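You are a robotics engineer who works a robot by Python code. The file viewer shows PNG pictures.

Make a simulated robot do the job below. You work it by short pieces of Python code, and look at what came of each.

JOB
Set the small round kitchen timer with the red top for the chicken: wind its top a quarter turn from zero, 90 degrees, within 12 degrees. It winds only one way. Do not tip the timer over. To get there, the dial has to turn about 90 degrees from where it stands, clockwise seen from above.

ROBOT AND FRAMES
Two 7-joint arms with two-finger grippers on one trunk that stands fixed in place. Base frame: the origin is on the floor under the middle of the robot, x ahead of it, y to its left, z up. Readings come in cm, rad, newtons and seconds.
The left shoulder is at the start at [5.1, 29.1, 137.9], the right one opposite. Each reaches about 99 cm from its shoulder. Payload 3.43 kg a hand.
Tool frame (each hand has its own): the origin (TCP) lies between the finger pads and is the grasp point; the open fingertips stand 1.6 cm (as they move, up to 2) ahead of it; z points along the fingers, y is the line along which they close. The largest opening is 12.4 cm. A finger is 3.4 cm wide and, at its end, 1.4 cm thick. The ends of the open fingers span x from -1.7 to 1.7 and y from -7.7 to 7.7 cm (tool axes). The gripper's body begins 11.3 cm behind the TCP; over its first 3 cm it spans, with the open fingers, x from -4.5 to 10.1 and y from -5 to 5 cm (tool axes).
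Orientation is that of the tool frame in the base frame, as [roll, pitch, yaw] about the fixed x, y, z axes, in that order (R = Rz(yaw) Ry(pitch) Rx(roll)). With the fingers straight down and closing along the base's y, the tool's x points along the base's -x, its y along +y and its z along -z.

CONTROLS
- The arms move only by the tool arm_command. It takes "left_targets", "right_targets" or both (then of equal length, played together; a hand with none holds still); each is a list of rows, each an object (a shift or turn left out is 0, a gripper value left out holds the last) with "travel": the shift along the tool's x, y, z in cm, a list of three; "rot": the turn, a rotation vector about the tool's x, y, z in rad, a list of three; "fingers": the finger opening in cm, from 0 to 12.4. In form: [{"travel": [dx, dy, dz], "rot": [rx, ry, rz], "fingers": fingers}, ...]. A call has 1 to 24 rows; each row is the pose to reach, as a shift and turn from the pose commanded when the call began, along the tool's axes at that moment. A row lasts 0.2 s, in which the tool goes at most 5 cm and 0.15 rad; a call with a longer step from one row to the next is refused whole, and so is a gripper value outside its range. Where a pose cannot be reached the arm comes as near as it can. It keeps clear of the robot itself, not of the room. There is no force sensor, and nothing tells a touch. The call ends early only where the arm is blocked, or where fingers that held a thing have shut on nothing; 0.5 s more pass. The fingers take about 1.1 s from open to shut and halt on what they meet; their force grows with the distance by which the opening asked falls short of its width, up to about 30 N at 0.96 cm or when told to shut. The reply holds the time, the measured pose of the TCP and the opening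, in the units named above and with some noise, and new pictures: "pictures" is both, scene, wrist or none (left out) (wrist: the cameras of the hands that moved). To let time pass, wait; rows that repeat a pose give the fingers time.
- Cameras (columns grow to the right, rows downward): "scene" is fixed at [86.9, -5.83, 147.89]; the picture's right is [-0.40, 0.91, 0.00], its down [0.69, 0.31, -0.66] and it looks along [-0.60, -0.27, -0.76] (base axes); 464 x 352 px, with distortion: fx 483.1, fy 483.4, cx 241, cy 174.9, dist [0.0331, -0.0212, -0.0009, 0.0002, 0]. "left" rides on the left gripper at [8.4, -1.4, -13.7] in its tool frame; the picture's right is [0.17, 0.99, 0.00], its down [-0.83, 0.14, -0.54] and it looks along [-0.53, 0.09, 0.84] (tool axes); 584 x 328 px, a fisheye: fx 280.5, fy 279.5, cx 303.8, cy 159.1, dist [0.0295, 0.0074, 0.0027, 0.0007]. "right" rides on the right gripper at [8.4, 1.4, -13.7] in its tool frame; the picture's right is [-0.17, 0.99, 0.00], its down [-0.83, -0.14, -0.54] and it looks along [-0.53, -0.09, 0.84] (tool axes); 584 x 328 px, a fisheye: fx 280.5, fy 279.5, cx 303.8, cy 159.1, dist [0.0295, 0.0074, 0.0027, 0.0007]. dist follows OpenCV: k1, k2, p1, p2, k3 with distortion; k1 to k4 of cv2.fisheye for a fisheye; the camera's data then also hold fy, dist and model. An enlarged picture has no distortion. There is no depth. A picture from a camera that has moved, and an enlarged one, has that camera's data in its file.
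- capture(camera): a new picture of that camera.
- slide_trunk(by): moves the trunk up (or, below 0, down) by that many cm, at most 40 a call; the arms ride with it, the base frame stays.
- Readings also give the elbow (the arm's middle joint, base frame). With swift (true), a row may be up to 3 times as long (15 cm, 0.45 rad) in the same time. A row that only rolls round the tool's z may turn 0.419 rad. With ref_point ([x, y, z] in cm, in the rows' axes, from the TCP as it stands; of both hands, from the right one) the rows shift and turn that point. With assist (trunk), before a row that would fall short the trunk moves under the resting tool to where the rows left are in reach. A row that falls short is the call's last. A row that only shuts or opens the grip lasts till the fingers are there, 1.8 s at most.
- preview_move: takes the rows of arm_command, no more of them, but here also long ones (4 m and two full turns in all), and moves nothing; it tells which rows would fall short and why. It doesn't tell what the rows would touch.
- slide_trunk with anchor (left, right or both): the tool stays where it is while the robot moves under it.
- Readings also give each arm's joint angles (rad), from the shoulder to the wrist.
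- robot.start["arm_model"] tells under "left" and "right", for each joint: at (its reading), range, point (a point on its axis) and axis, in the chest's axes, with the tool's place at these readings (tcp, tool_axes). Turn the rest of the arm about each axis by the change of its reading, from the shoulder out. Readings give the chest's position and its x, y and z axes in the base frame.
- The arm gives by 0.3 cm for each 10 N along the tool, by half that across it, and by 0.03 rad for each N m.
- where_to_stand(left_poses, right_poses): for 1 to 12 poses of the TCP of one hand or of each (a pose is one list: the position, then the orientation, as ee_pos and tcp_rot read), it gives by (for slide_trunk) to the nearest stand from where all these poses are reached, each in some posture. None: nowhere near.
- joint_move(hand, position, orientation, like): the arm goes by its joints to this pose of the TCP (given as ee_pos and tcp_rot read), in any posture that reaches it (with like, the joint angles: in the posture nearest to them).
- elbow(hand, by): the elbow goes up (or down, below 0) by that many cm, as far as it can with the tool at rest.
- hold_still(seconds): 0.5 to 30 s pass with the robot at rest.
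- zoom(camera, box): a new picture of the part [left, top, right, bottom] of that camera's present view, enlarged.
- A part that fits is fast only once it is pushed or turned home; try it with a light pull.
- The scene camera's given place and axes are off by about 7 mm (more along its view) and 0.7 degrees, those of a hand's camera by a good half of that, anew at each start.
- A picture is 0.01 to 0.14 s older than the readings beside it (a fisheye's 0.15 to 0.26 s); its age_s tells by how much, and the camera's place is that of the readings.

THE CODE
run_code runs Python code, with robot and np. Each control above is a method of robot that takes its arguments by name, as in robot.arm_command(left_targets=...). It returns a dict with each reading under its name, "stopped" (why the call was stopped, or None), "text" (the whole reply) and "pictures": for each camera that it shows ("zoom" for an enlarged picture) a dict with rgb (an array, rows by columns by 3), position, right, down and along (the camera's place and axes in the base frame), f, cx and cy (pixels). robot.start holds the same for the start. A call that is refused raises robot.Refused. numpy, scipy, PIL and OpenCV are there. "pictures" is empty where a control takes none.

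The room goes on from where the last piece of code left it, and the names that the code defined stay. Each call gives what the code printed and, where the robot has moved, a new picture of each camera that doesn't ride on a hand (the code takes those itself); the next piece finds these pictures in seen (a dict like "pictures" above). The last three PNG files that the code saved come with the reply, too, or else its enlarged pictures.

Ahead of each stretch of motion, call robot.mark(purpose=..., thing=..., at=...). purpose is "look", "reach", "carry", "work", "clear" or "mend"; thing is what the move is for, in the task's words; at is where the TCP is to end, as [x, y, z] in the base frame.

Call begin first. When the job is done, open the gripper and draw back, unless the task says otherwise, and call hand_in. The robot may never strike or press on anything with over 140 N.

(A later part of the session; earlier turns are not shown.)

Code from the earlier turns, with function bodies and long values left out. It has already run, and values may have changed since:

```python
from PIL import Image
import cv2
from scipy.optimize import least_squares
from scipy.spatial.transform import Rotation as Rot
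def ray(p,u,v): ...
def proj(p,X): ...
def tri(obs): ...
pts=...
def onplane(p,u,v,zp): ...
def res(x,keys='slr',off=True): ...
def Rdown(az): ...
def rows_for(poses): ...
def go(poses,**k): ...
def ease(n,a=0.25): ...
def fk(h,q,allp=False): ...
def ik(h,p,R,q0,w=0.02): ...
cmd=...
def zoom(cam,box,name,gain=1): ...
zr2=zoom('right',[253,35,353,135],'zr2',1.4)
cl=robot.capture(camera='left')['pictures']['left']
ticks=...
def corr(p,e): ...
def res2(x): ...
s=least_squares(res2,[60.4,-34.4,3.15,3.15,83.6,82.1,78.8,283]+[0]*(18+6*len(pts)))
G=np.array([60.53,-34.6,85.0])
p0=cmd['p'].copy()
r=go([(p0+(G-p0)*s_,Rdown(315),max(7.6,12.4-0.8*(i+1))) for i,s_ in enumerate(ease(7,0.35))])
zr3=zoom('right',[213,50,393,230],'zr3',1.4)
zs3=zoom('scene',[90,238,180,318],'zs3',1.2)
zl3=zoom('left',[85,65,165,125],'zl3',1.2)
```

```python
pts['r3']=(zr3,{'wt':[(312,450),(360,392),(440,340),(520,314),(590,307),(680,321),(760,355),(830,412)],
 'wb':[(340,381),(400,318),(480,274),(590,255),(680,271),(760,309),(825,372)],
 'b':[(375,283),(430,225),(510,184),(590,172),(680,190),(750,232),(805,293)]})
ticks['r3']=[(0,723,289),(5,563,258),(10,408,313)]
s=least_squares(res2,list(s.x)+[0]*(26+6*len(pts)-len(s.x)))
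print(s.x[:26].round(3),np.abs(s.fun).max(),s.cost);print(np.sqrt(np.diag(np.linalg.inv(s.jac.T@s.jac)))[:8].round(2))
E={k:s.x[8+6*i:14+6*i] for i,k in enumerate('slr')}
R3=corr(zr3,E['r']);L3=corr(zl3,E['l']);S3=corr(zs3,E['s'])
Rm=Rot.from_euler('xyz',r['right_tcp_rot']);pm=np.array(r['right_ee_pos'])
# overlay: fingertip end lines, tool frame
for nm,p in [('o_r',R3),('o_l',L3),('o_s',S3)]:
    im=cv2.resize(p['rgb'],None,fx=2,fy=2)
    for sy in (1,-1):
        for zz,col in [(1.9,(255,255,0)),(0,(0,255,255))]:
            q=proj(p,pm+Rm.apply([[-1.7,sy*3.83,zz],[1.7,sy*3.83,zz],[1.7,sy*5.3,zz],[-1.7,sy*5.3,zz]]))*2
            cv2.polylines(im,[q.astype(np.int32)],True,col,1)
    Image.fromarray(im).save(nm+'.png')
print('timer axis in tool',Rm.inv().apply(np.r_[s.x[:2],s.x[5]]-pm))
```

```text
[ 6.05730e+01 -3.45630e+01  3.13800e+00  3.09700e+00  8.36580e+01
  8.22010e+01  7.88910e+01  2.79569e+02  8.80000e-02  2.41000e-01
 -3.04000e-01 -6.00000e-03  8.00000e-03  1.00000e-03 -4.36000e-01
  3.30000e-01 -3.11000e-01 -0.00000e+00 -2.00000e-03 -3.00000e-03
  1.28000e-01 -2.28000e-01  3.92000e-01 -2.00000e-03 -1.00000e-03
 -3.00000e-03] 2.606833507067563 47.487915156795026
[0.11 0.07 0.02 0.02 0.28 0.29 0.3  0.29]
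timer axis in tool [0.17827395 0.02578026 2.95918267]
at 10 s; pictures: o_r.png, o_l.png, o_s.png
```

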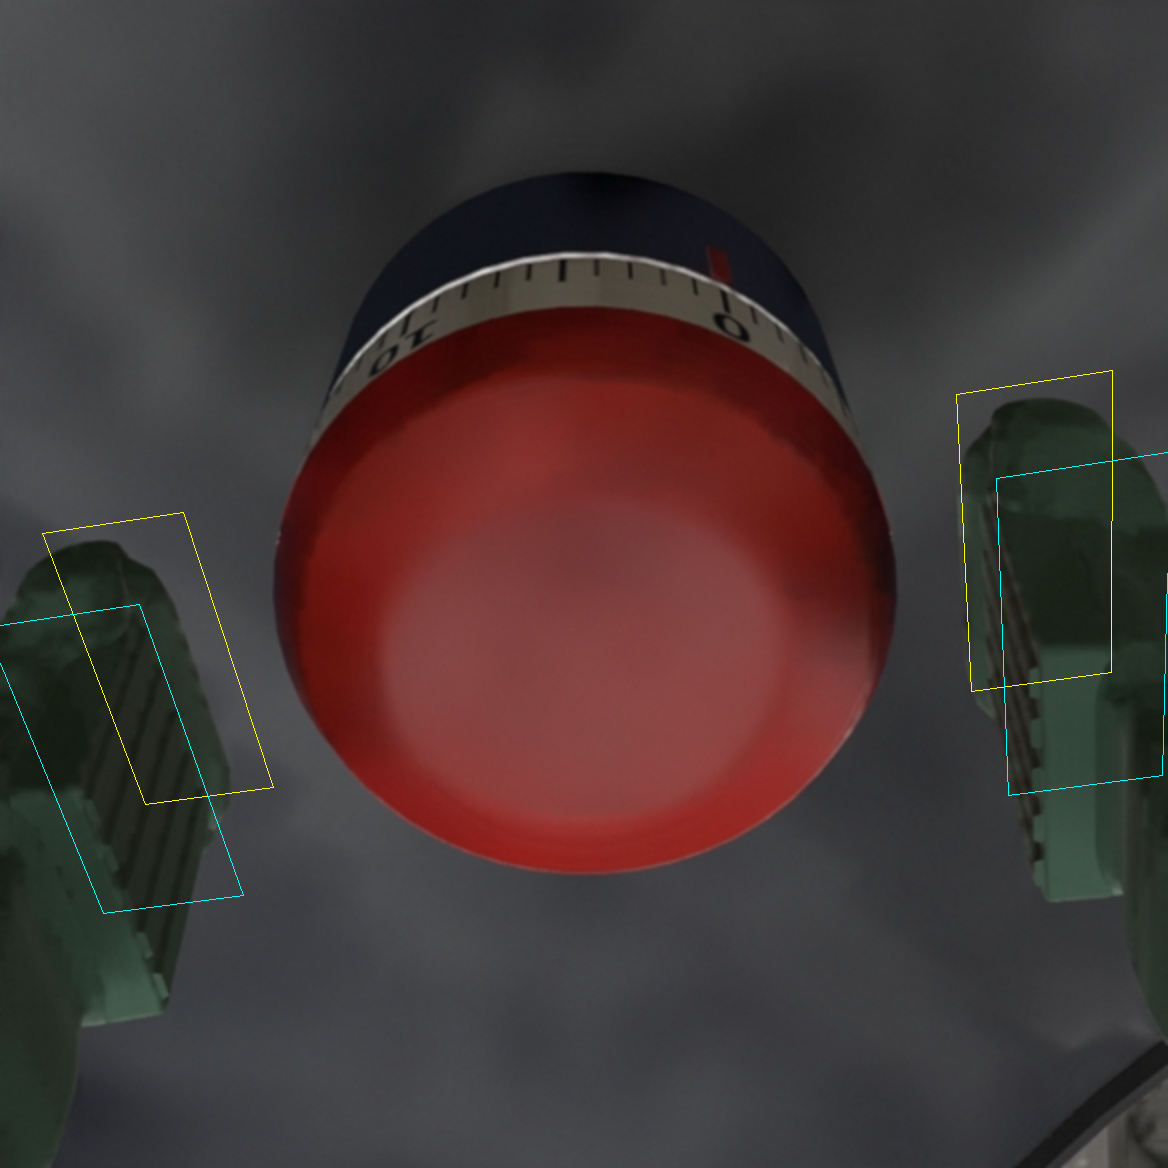

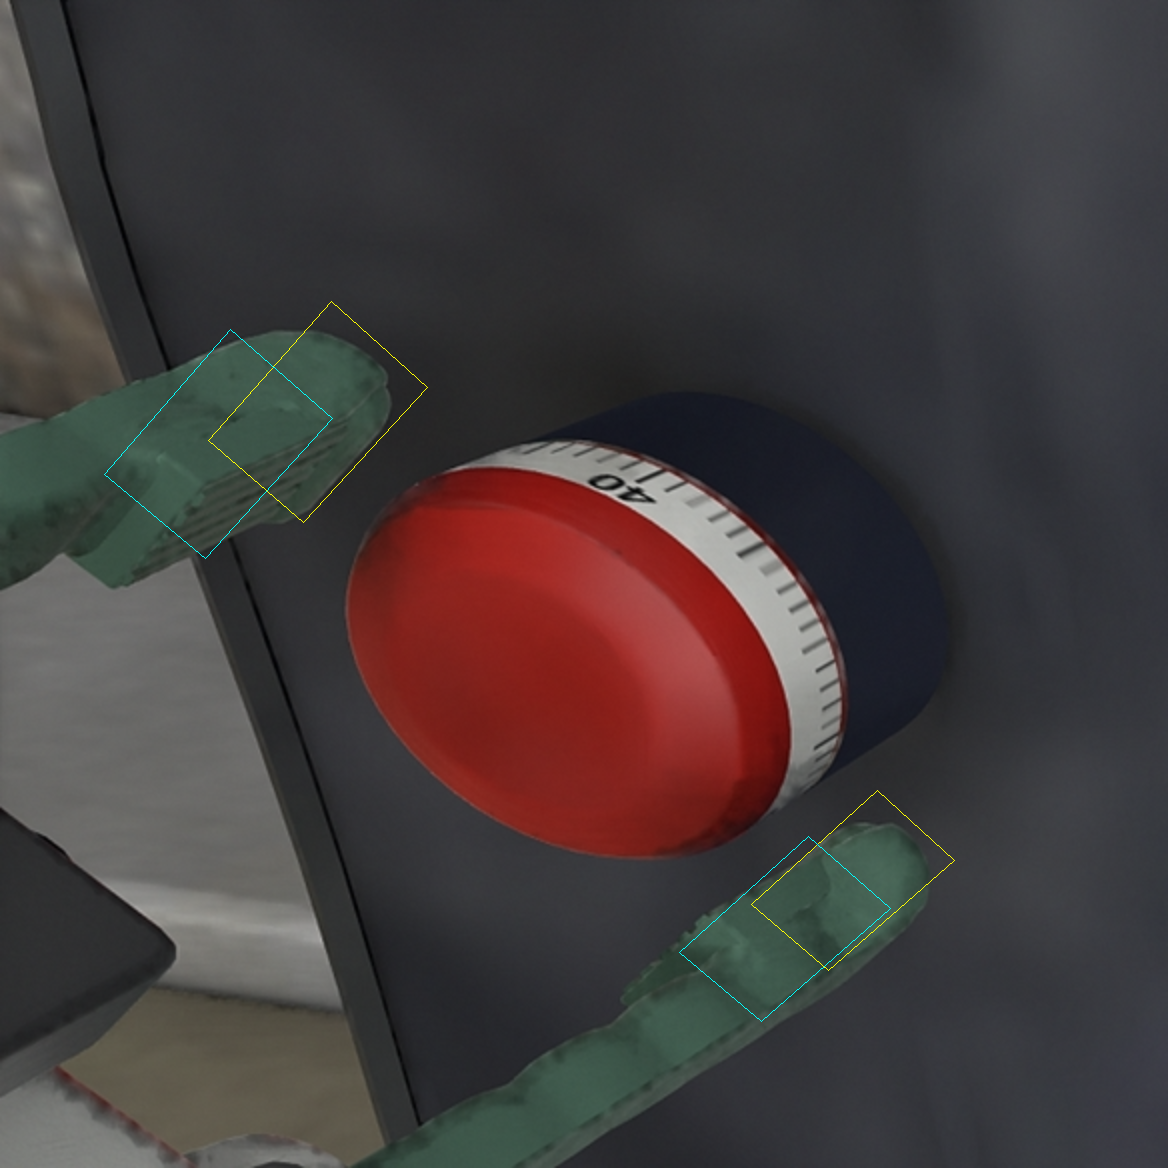

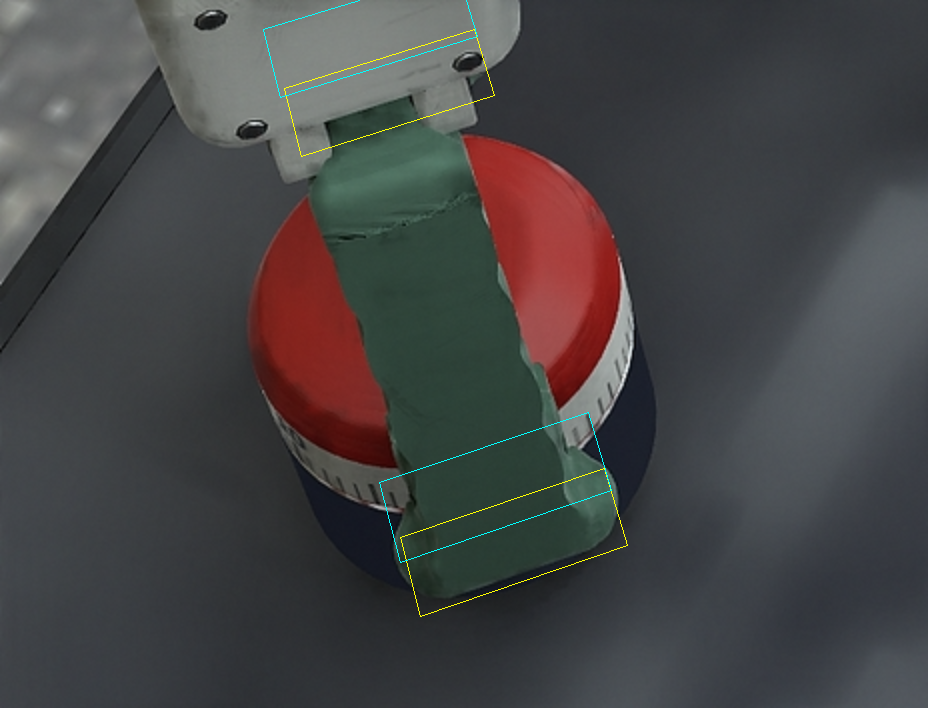

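```python
G=np.array([60.54,-34.74,84.38])
robot.mark(purpose='reach',thing='red top of the kitchen timer',at=[float(a) for a in G])
p0=cmd['p'].copy()
r=go([(p0+(G-p0)*.6,Rdown(315),7.2),(G,Rdown(315),6.8),(G,Rdown(315),5.2)])
zr4=zoom('right',[213,50,393,230],'zr4',1.4)
zl4=zoom('left',[85,65,165,125],'zl4',1.2)
```

```text
clock: 11.3
left_ee_pos: [51.06, -5.1, 107.5]
left_tcp_rot: [3.142, -0.001, 3.139]
left_opening: 12.39
left_joint angles: [2.033, -0.119, -1.705, 1.319, -1.457, 0.162, 3.009]
left_elbow: [42.67, 21.34, 142.21]
right_ee_pos: [60.44, -34.64, 84.48]
right_tcp_rot: [-3.137, 0.002, -0.786]
right_opening: 6.18
right_joint angles: [1.737, 0.524, -2.016, 1.154, -1.025, 0.072, -0.101]
right_elbow: [39.11, -45.78, 131.11]
right joints allow a turn about the tool's z of: [3.491, -3.142]
trunk travel left (down, up): [-52.7, 6.4]
chest position: [3.26, -0.04, 138.61]
chest axes: [[0.9454, 0.0, -0.3259], [0.0, 1.0, 0.0], [0.3259, 0.0, 0.9454]]
zr4 {'position': array([ 65.23, -41.4 ,  98.2 ]), 'right': array([-0.8138, -0.5812, -0.004 ]), 'down': array([-0.491 ,  0.6839,  0.5396]), 'along': array([-0.3108,  0.4412, -0.8419]), 'f': 839.6, 'cx': 294.6, 'cy': 357.3, 'age_s': 0.249}
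zl4 {'position': array([ 42.68,  -6.44, 121.15]), 'right': array([-1.636e-01,  9.865e-01,  3.000e-04]), 'down': array([0.8314, 0.1377, 0.5383]), 'along': array([ 0.531 ,  0.0883, -0.8428]), 'f': 1258.1, 'cx': 1260.0, 'cy': 647.3, 'age_s': 0.187}
at 11 s; pictures: scene, zr4.png, zl4.png
```

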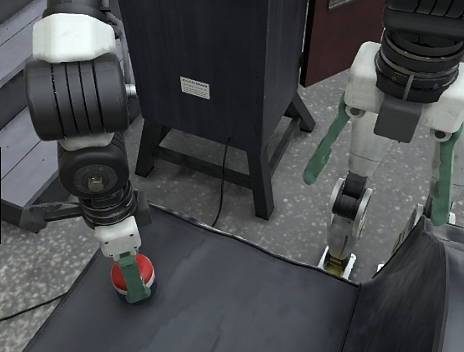

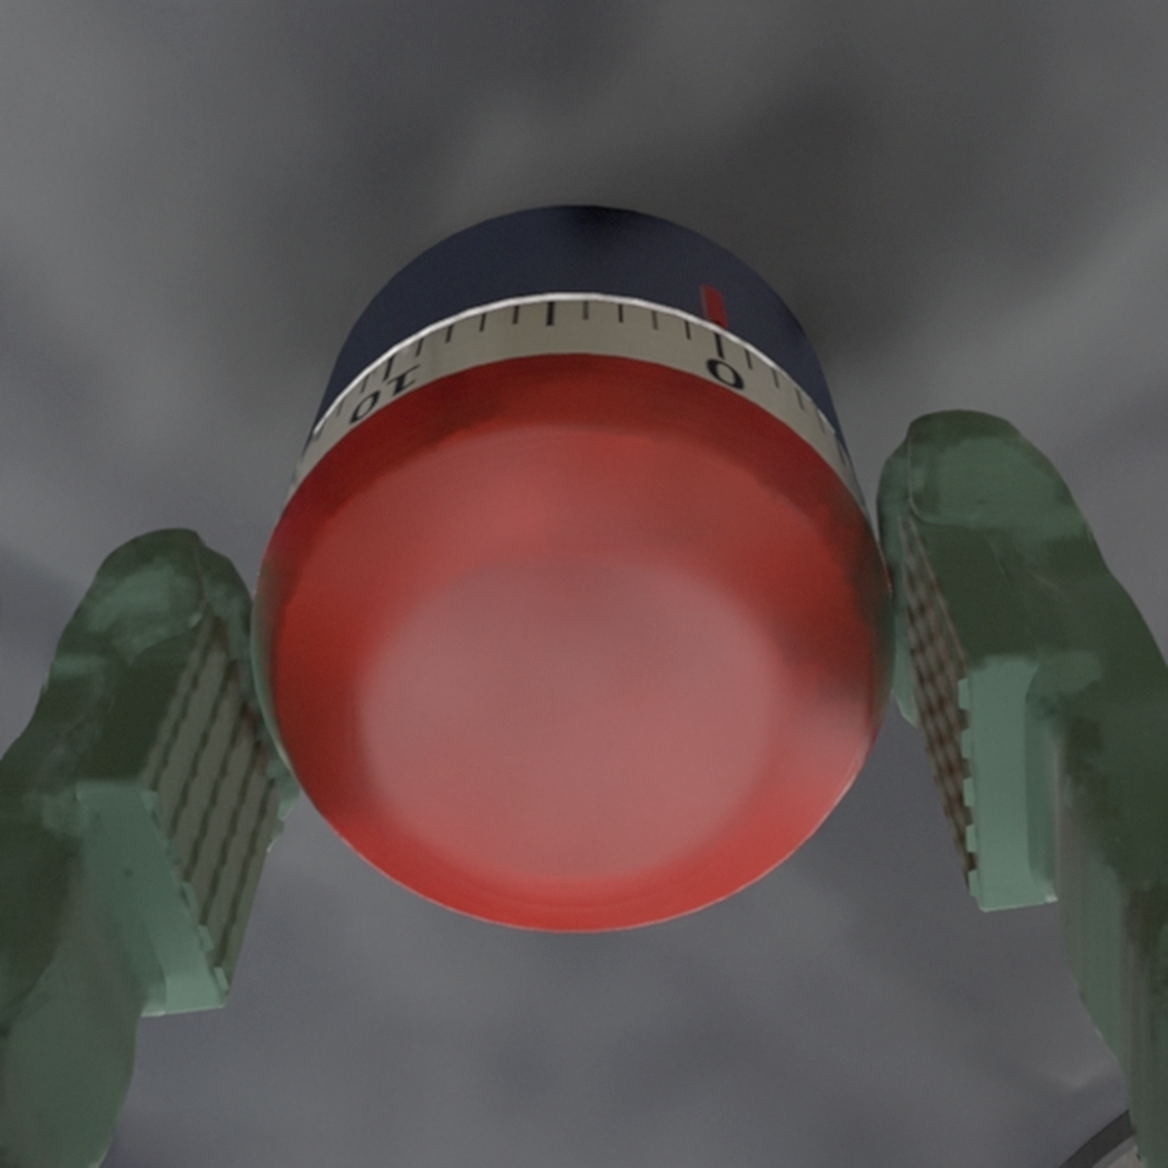

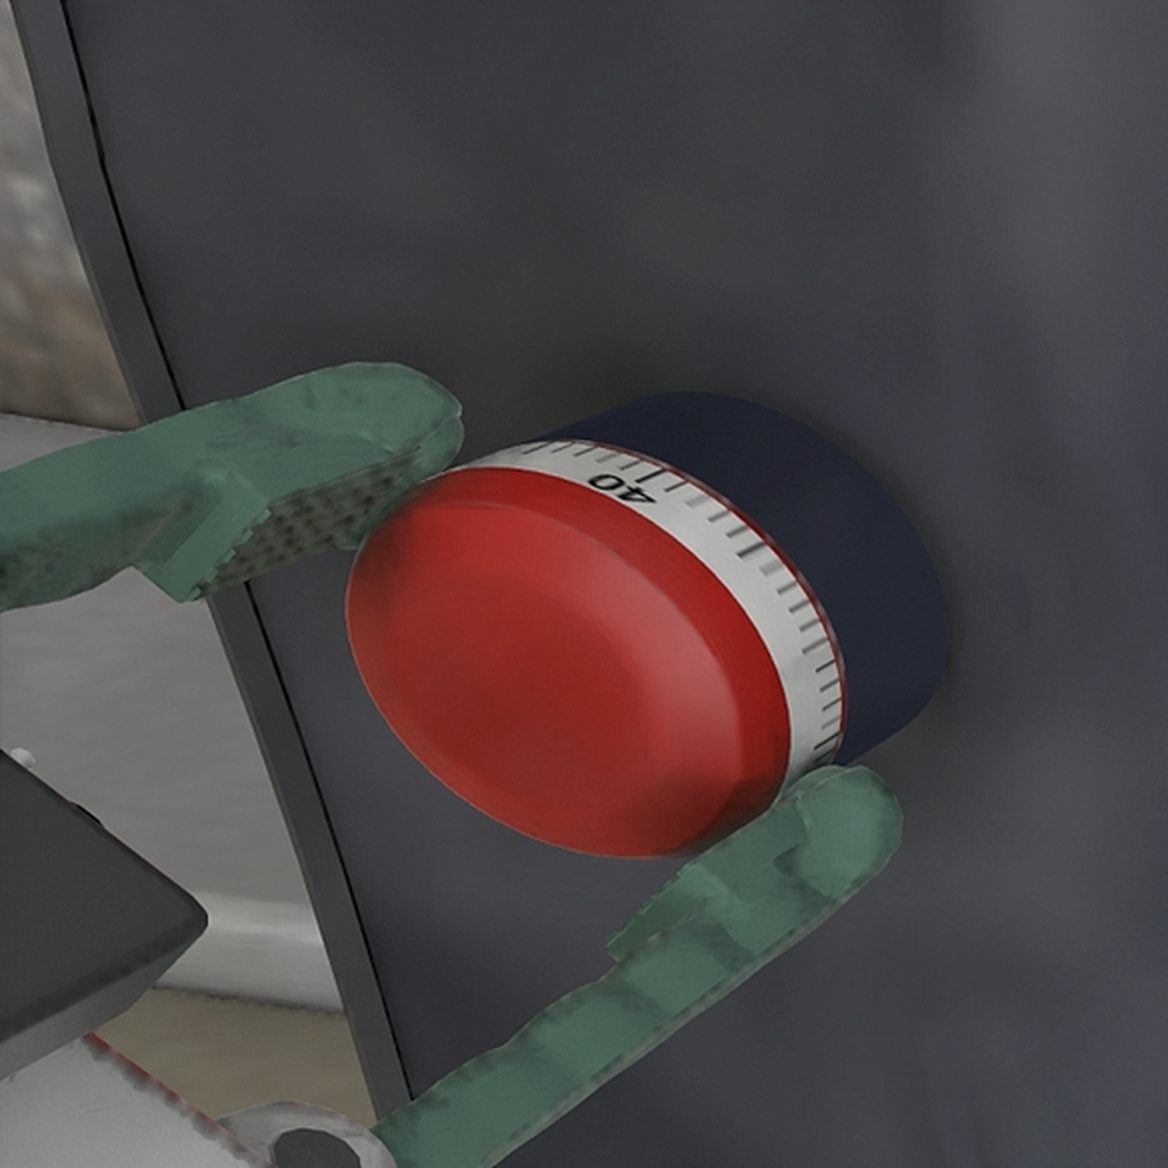

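```python
W=G-[0,0,0.3]
robot.mark(purpose='work',thing='red top of the kitchen timer',at=[float(a) for a in W])
r=go([(W,Rdown(315-a),None) for a in [0,4,12,20,24]])
zr5=zoom('right',[213,50,393,230],'zr5',1.4)
zl5=zoom('left',[85,65,165,125],'zl5',1.2)
```

```text
clock: 12.7
left_ee_pos: [51.01, -5.07, 107.52]
left_tcp_rot: [3.142, 0.001, 3.139]
left_opening: 12.39
left_joint angles: [2.037, -0.119, -1.703, 1.321, -1.459, 0.164, 3.011]
left_elbow: [42.28, 21.43, 142.4]
right_ee_pos: [60.56, -34.58, 84.55]
right_tcp_rot: [-3.141, 0.002, -1.202]
right_opening: 6.18
right_joint angles: [1.709, 0.532, -1.943, 1.136, -1.07, 0.037, 0.276]
right_elbow: [38.71, -46.13, 129.63]
right joints allow a turn about the tool's z of: [2.967, -3.491]
trunk travel left (down, up): [-52.7, 6.4]
chest position: [3.13, -0.02, 138.52]
chest axes: [[0.9447, -0.0001, -0.3278], [0.0, 1.0, -0.0003], [0.3278, 0.0003, 0.9447]]
zr5 {'position': array([ 62.15, -42.87,  98.28]), 'right': array([-0.9796, -0.2011, -0.0026]), 'down': array([-0.1703,  0.8229,  0.5421]), 'along': array([-0.1069,  0.5314, -0.8403]), 'f': 839.6, 'cx': 294.6, 'cy': 357.3, 'age_s': 0.236}
zl5 {'position': array([ 42.64,  -6.32, 121.33]), 'right': array([-0.1644,  0.9864, -0.0013]), 'down': array([0.831 , 0.1393, 0.5385]), 'along': array([ 0.5314,  0.0875, -0.8426]), 'f': 1258.1, 'cx': 1260.0, 'cy': 647.3, 'age_s': 0.174}
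at 13 s; pictures: scene, zr5.png, zl5.png
```

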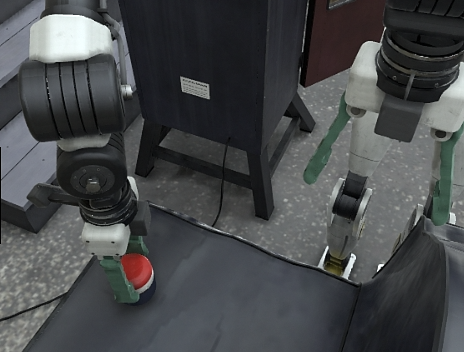

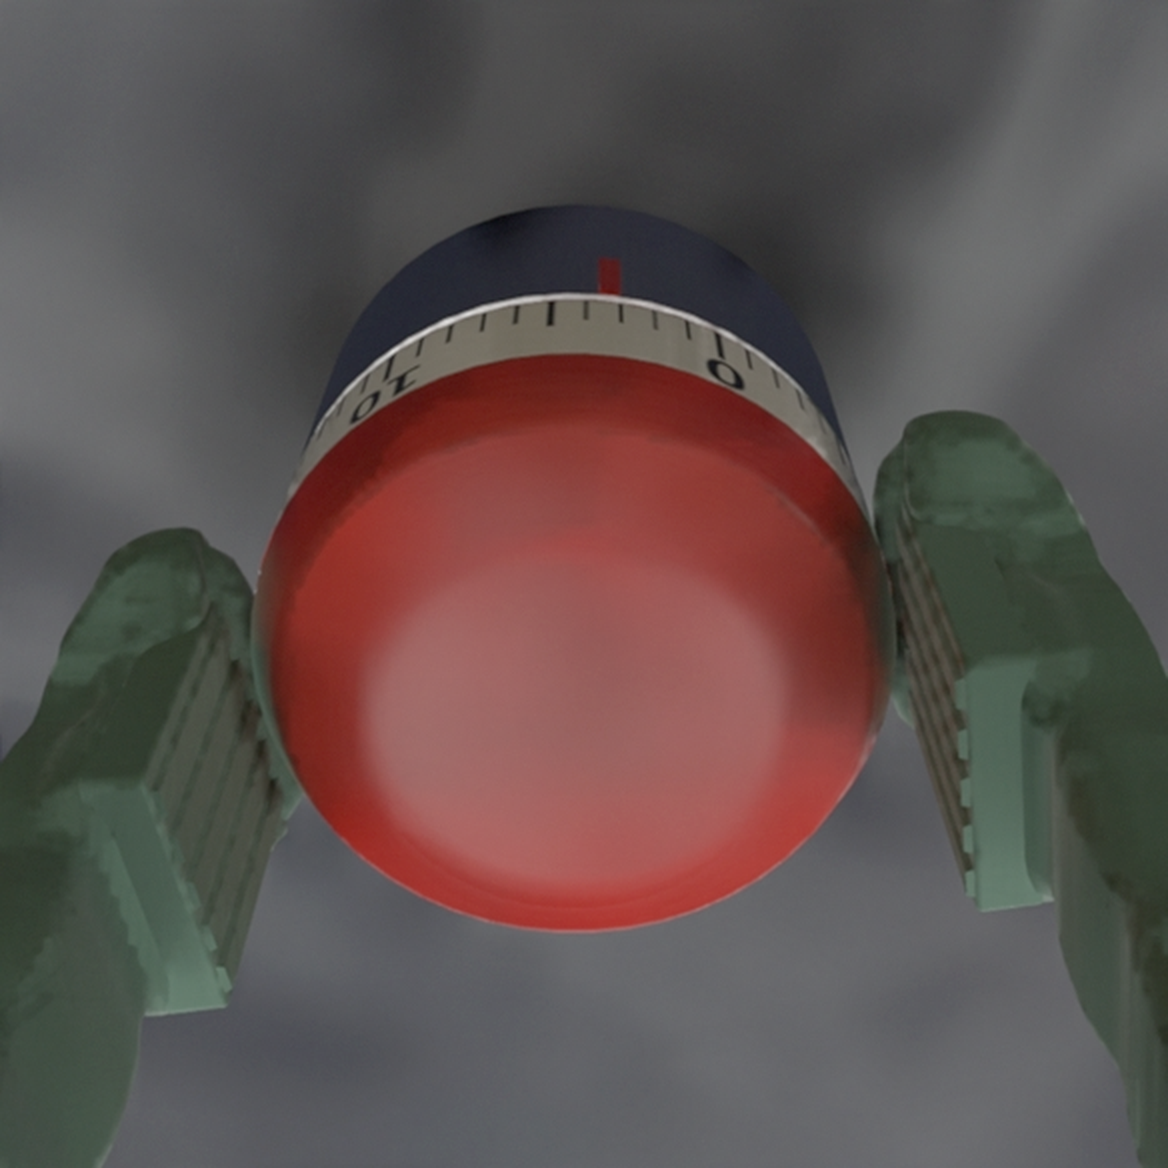

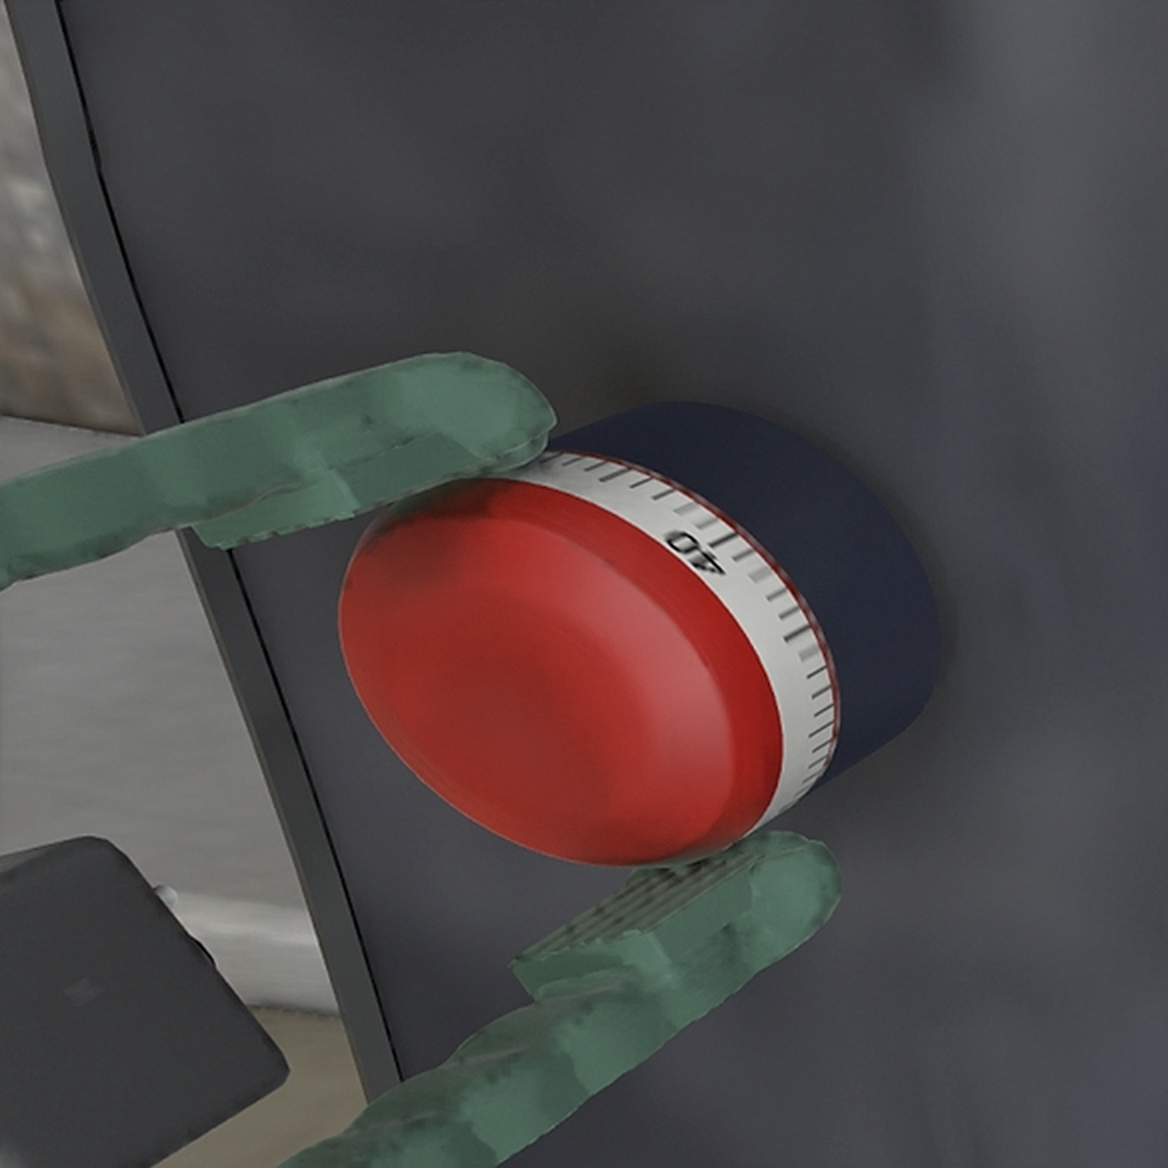

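```python
W=G-[0,0,0.4]
robot.mark(purpose='work',thing='red top of the kitchen timer',at=[float(a) for a in W])
r=go([(W,Rdown(315-24-70*s_),None) for s_ in ease(11,0.2)])
zr6=zoom('right',[213,50,393,230],'zr6',1.4)
zr6b=zoom('right',[235,80,305,150],'zr6b',1.6)
zs6=zoom('scene',[90,238,180,318],'zs6',1.2)
```

```text
clock: 15.2
left_ee_pos: [51.09, -4.97, 107.6]
left_tcp_rot: [3.142, 0.001, 3.139]
left_opening: 12.39
left_joint angles: [2.037, -0.119, -1.702, 1.323, -1.461, 0.164, 3.011]
left_elbow: [42.68, 21.34, 142.43]
right_ee_pos: [60.59, -34.58, 84.55]
right_tcp_rot: [-3.139, 0.001, -2.428]
right_opening: 6.18
right_joint angles: [1.585, 0.553, -1.66, 1.084, -1.213, -0.124, 1.377]
right_elbow: [37.96, -46.43, 126.65]
right joints allow a turn about the tool's z of: [1.745, -4.712]
trunk travel left (down, up): [-52.7, 6.4]
chest position: [3.12, 0.01, 138.51]
chest axes: [[0.9447, -0.0001, -0.328], [0.0, 1.0, -0.0005], [0.328, 0.0005, 0.9447]]
zr6 {'position': array([ 53.28, -38.92,  98.26]), 'right': array([-0.5197,  0.8543, -0.0024]), 'down': array([0.7182, 0.4385, 0.5404]), 'along': array([ 0.4626,  0.2791, -0.8415]), 'f': 839.6, 'cx': 294.6, 'cy': 357.3, 'age_s': 0.243}
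zr6b {'position': array([ 53.28, -38.92,  98.26]), 'right': array([-0.5197,  0.8543, -0.0024]), 'down': array([0.7182, 0.4385, 0.5404]), 'along': array([ 0.4626,  0.2791, -0.8415]), 'f': 2178.6, 'cx': 565.8, 'cy': 649.5, 'age_s': 0.243}
zs6 {'position': array([ 86.9 ,  -5.83, 147.89]), 'right': array([-0.4048,  0.9144,  0.    ]), 'down': array([ 0.6907,  0.3057, -0.6553]), 'along': array([-0.5992, -0.2652, -0.7554]), 'f': 2145.8, 'cx': 701.4, 'cy': -279.6, 'age_s': 0.023}
at 15 s; pictures: scene, zr6.png, zr6b.png, zs6.png
```

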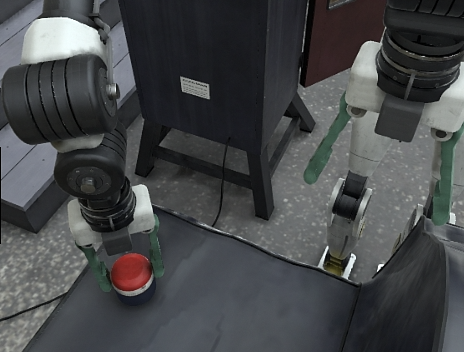

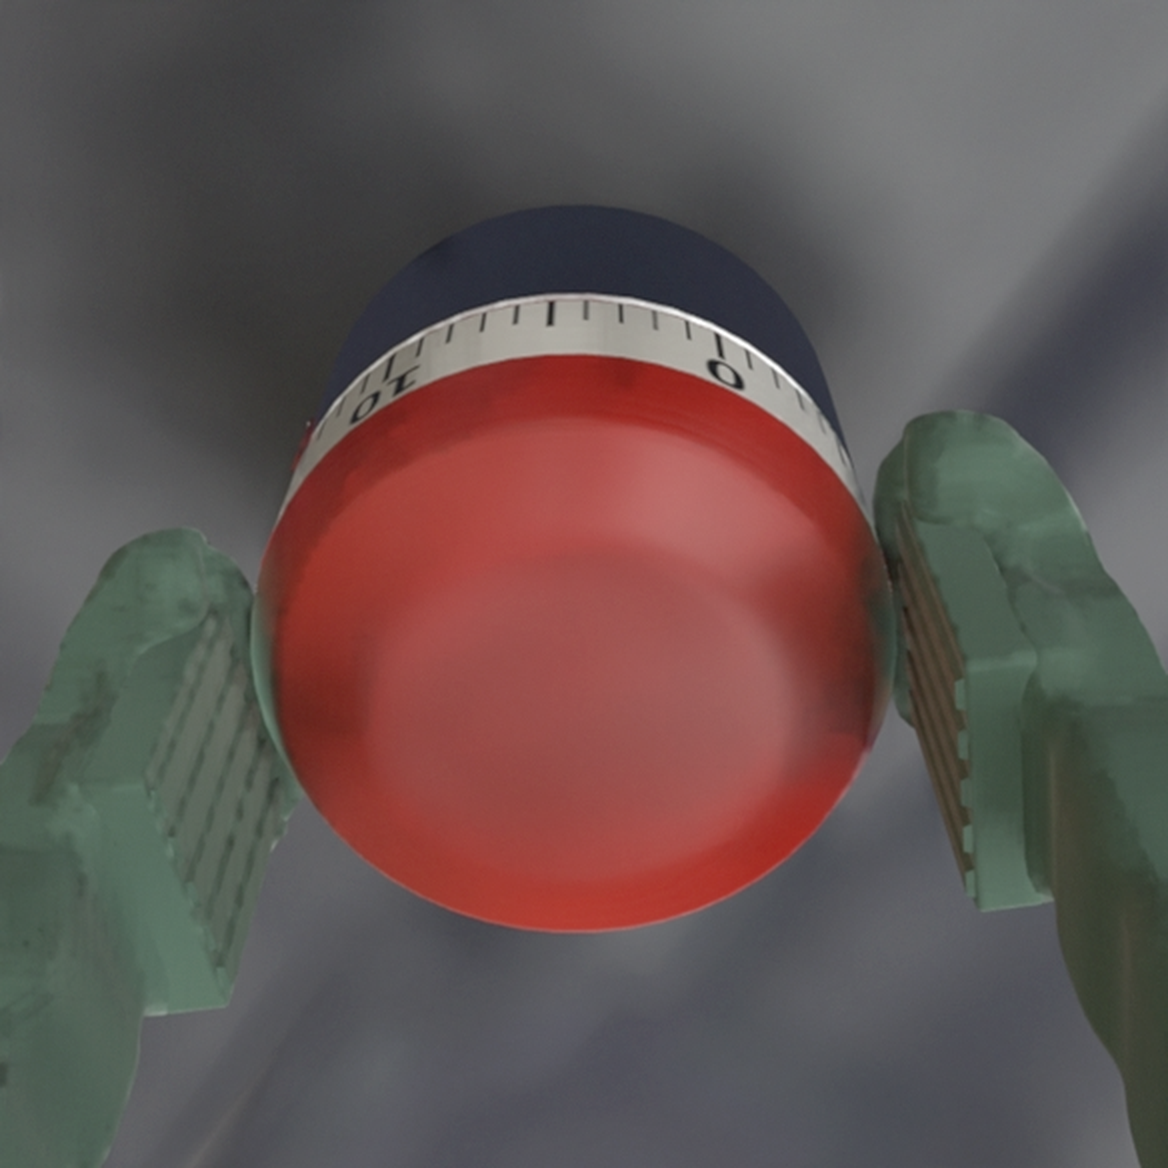

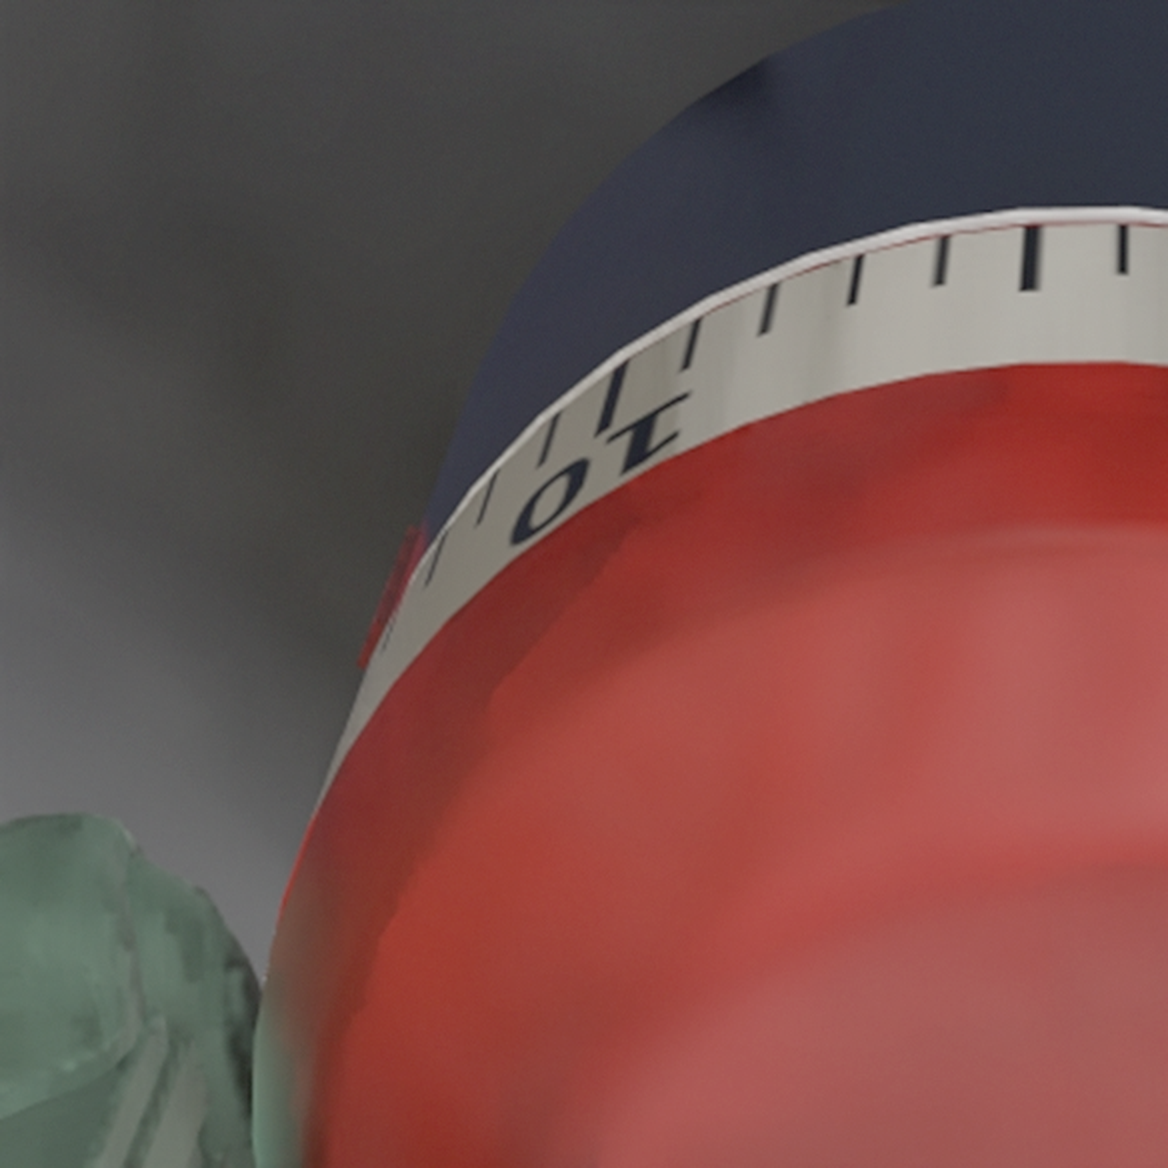

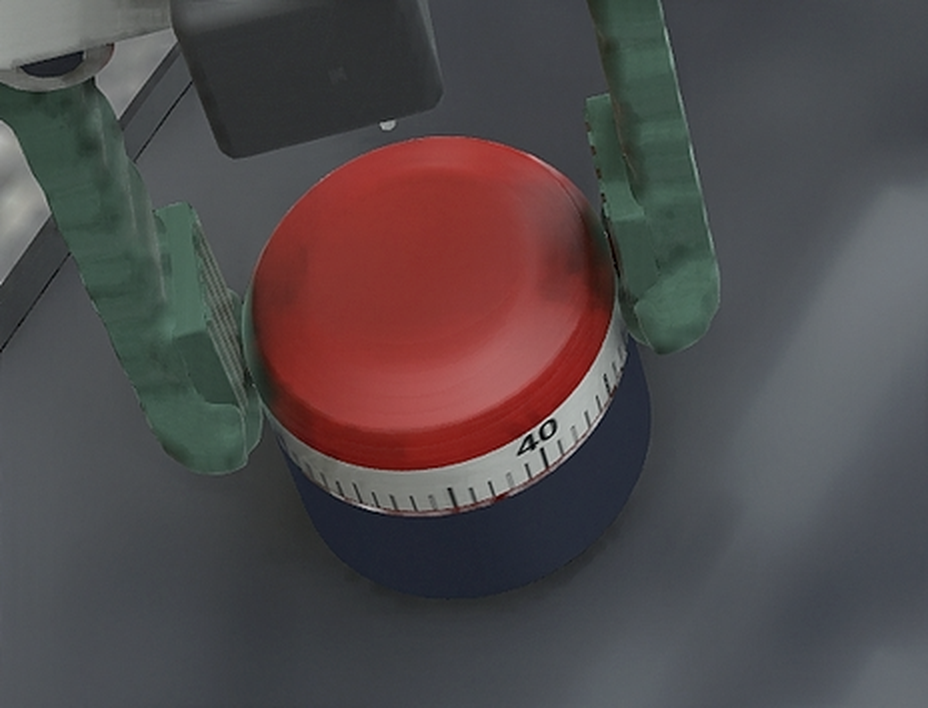

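```python
Epos=np.array([59.5,-45.0,98.0])
robot.mark(purpose='clear',thing='kitchen timer with the red top',at=[float(a) for a in Epos])
Rf=cmd['R']
path=[(G,Rf,6.8),(G,Rf,8.6)]
for s_ in ease(9,0.3):
    k=max(0,(s_-0.35)/0.65);k=k*k*(2-k)
    path.append((G+(Epos-G)*np.array([k,k,s_]),Rf,min(12.4,8.6+8*s_)))
pv=robot.preview_move(right_targets=rows_for(path))['text'];print(pv)
if 'every row' in pv:
    r=go(path)
    c=robot.capture(camera='right')['pictures']['right']
    D=np.array([60.55,-34.6,82.5])-c['position'];d=np.array([D@c['right'],D@c['down'],D@c['along']])
    th=np.arctan2(np.hypot(*d[:2]),d[2]);u,v=np.array([c['cx'],c['cy']])+c['f']*th*(1+.0295*th*th)*d[:2]/np.hypot(*d[:2])
    zr7=zoom('right',[int(u-45),int(v-45),int(u+45),int(v+45)],'zr7',1.5)
    zs7=zoom('scene',[90,238,180,318],'zs7',1.2)
```

```text
every row is in reach
clock: 18.1
left_ee_pos: [51.05, -5.06, 107.51]
left_tcp_rot: [3.142, -0.001, 3.139]
left_opening: 12.39
left_joint angles: [2.033, -0.119, -1.705, 1.319, -1.459, 0.162, 3.009]
left_elbow: [42.85, 21.34, 142.51]
right_ee_pos: [59.69, -45.08, 98.07]
right_tcp_rot: [3.139, 0.003, -2.428]
right_opening: 12.37
right_joint angles: [1.967, 0.78, -1.953, 1.309, -1.251, 0.134, 1.398]
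right_elbow: [34.51, -54.35, 138.67]
right joints allow a turn about the tool's z of: [1.571, -4.538]
trunk travel left (down, up): [-52.7, 6.4]
chest position: [3.15, 0.02, 138.63]
chest axes: [[0.9452, 0.0, -0.3266], [0.0001, 1.0, 0.0001], [0.3266, -0.0001, 0.9452]]
zr7 {'position': array([ 52.33, -49.41, 111.99]), 'right': array([-0.5197,  0.8543,  0.0033]), 'down': array([0.7191, 0.4353, 0.5417]), 'along': array([ 0.4614,  0.2838, -0.8406]), 'f': 1656.7, 'cx': -143.8, 'cy': 491.6, 'age_s': 0.235}
zs7 {'position': array([ 86.9 ,  -5.83, 147.89]), 'right': array([-0.4048,  0.9144,  0.    ]), 'down': array([ 0.6907,  0.3057, -0.6553]), 'along': array([-0.5992, -0.2652, -0.7554]), 'f': 2145.8, 'cx': 701.4, 'cy': -279.6, 'age_s': 0.048}
at 18 s; pictures: scene, zr7.png, zs7.png
```

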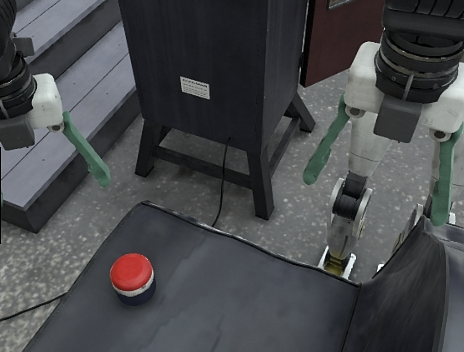

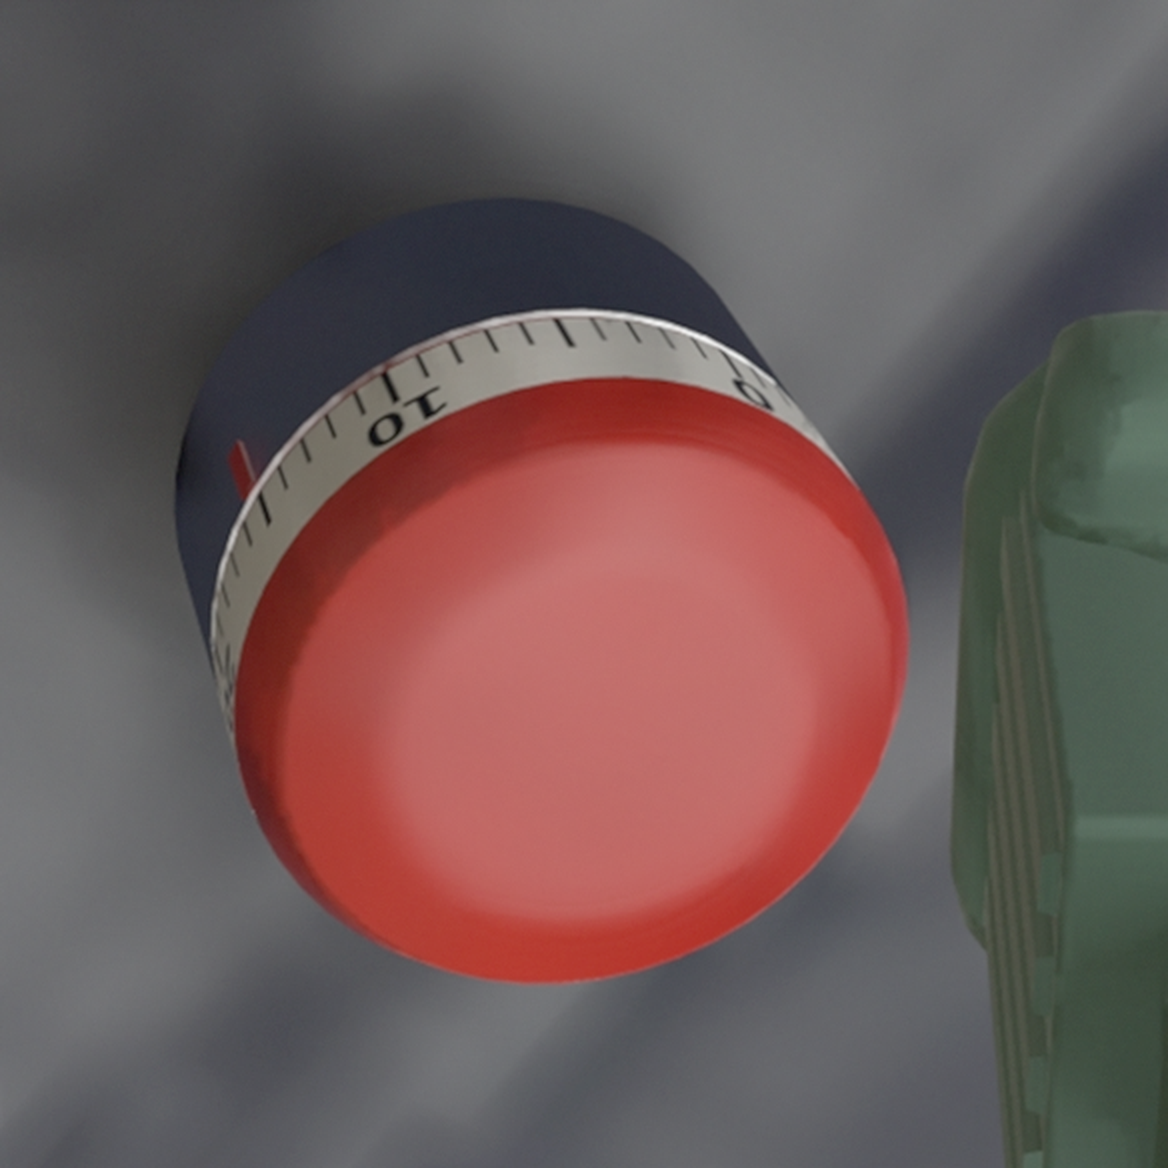

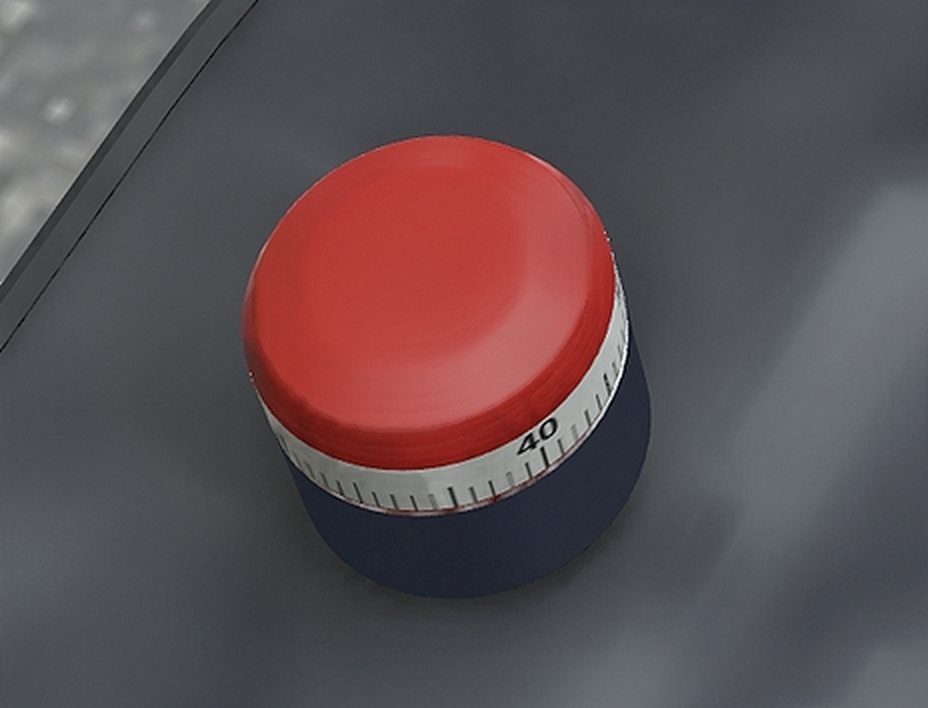

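Request:
hand_in()

```text
Handed in.
```

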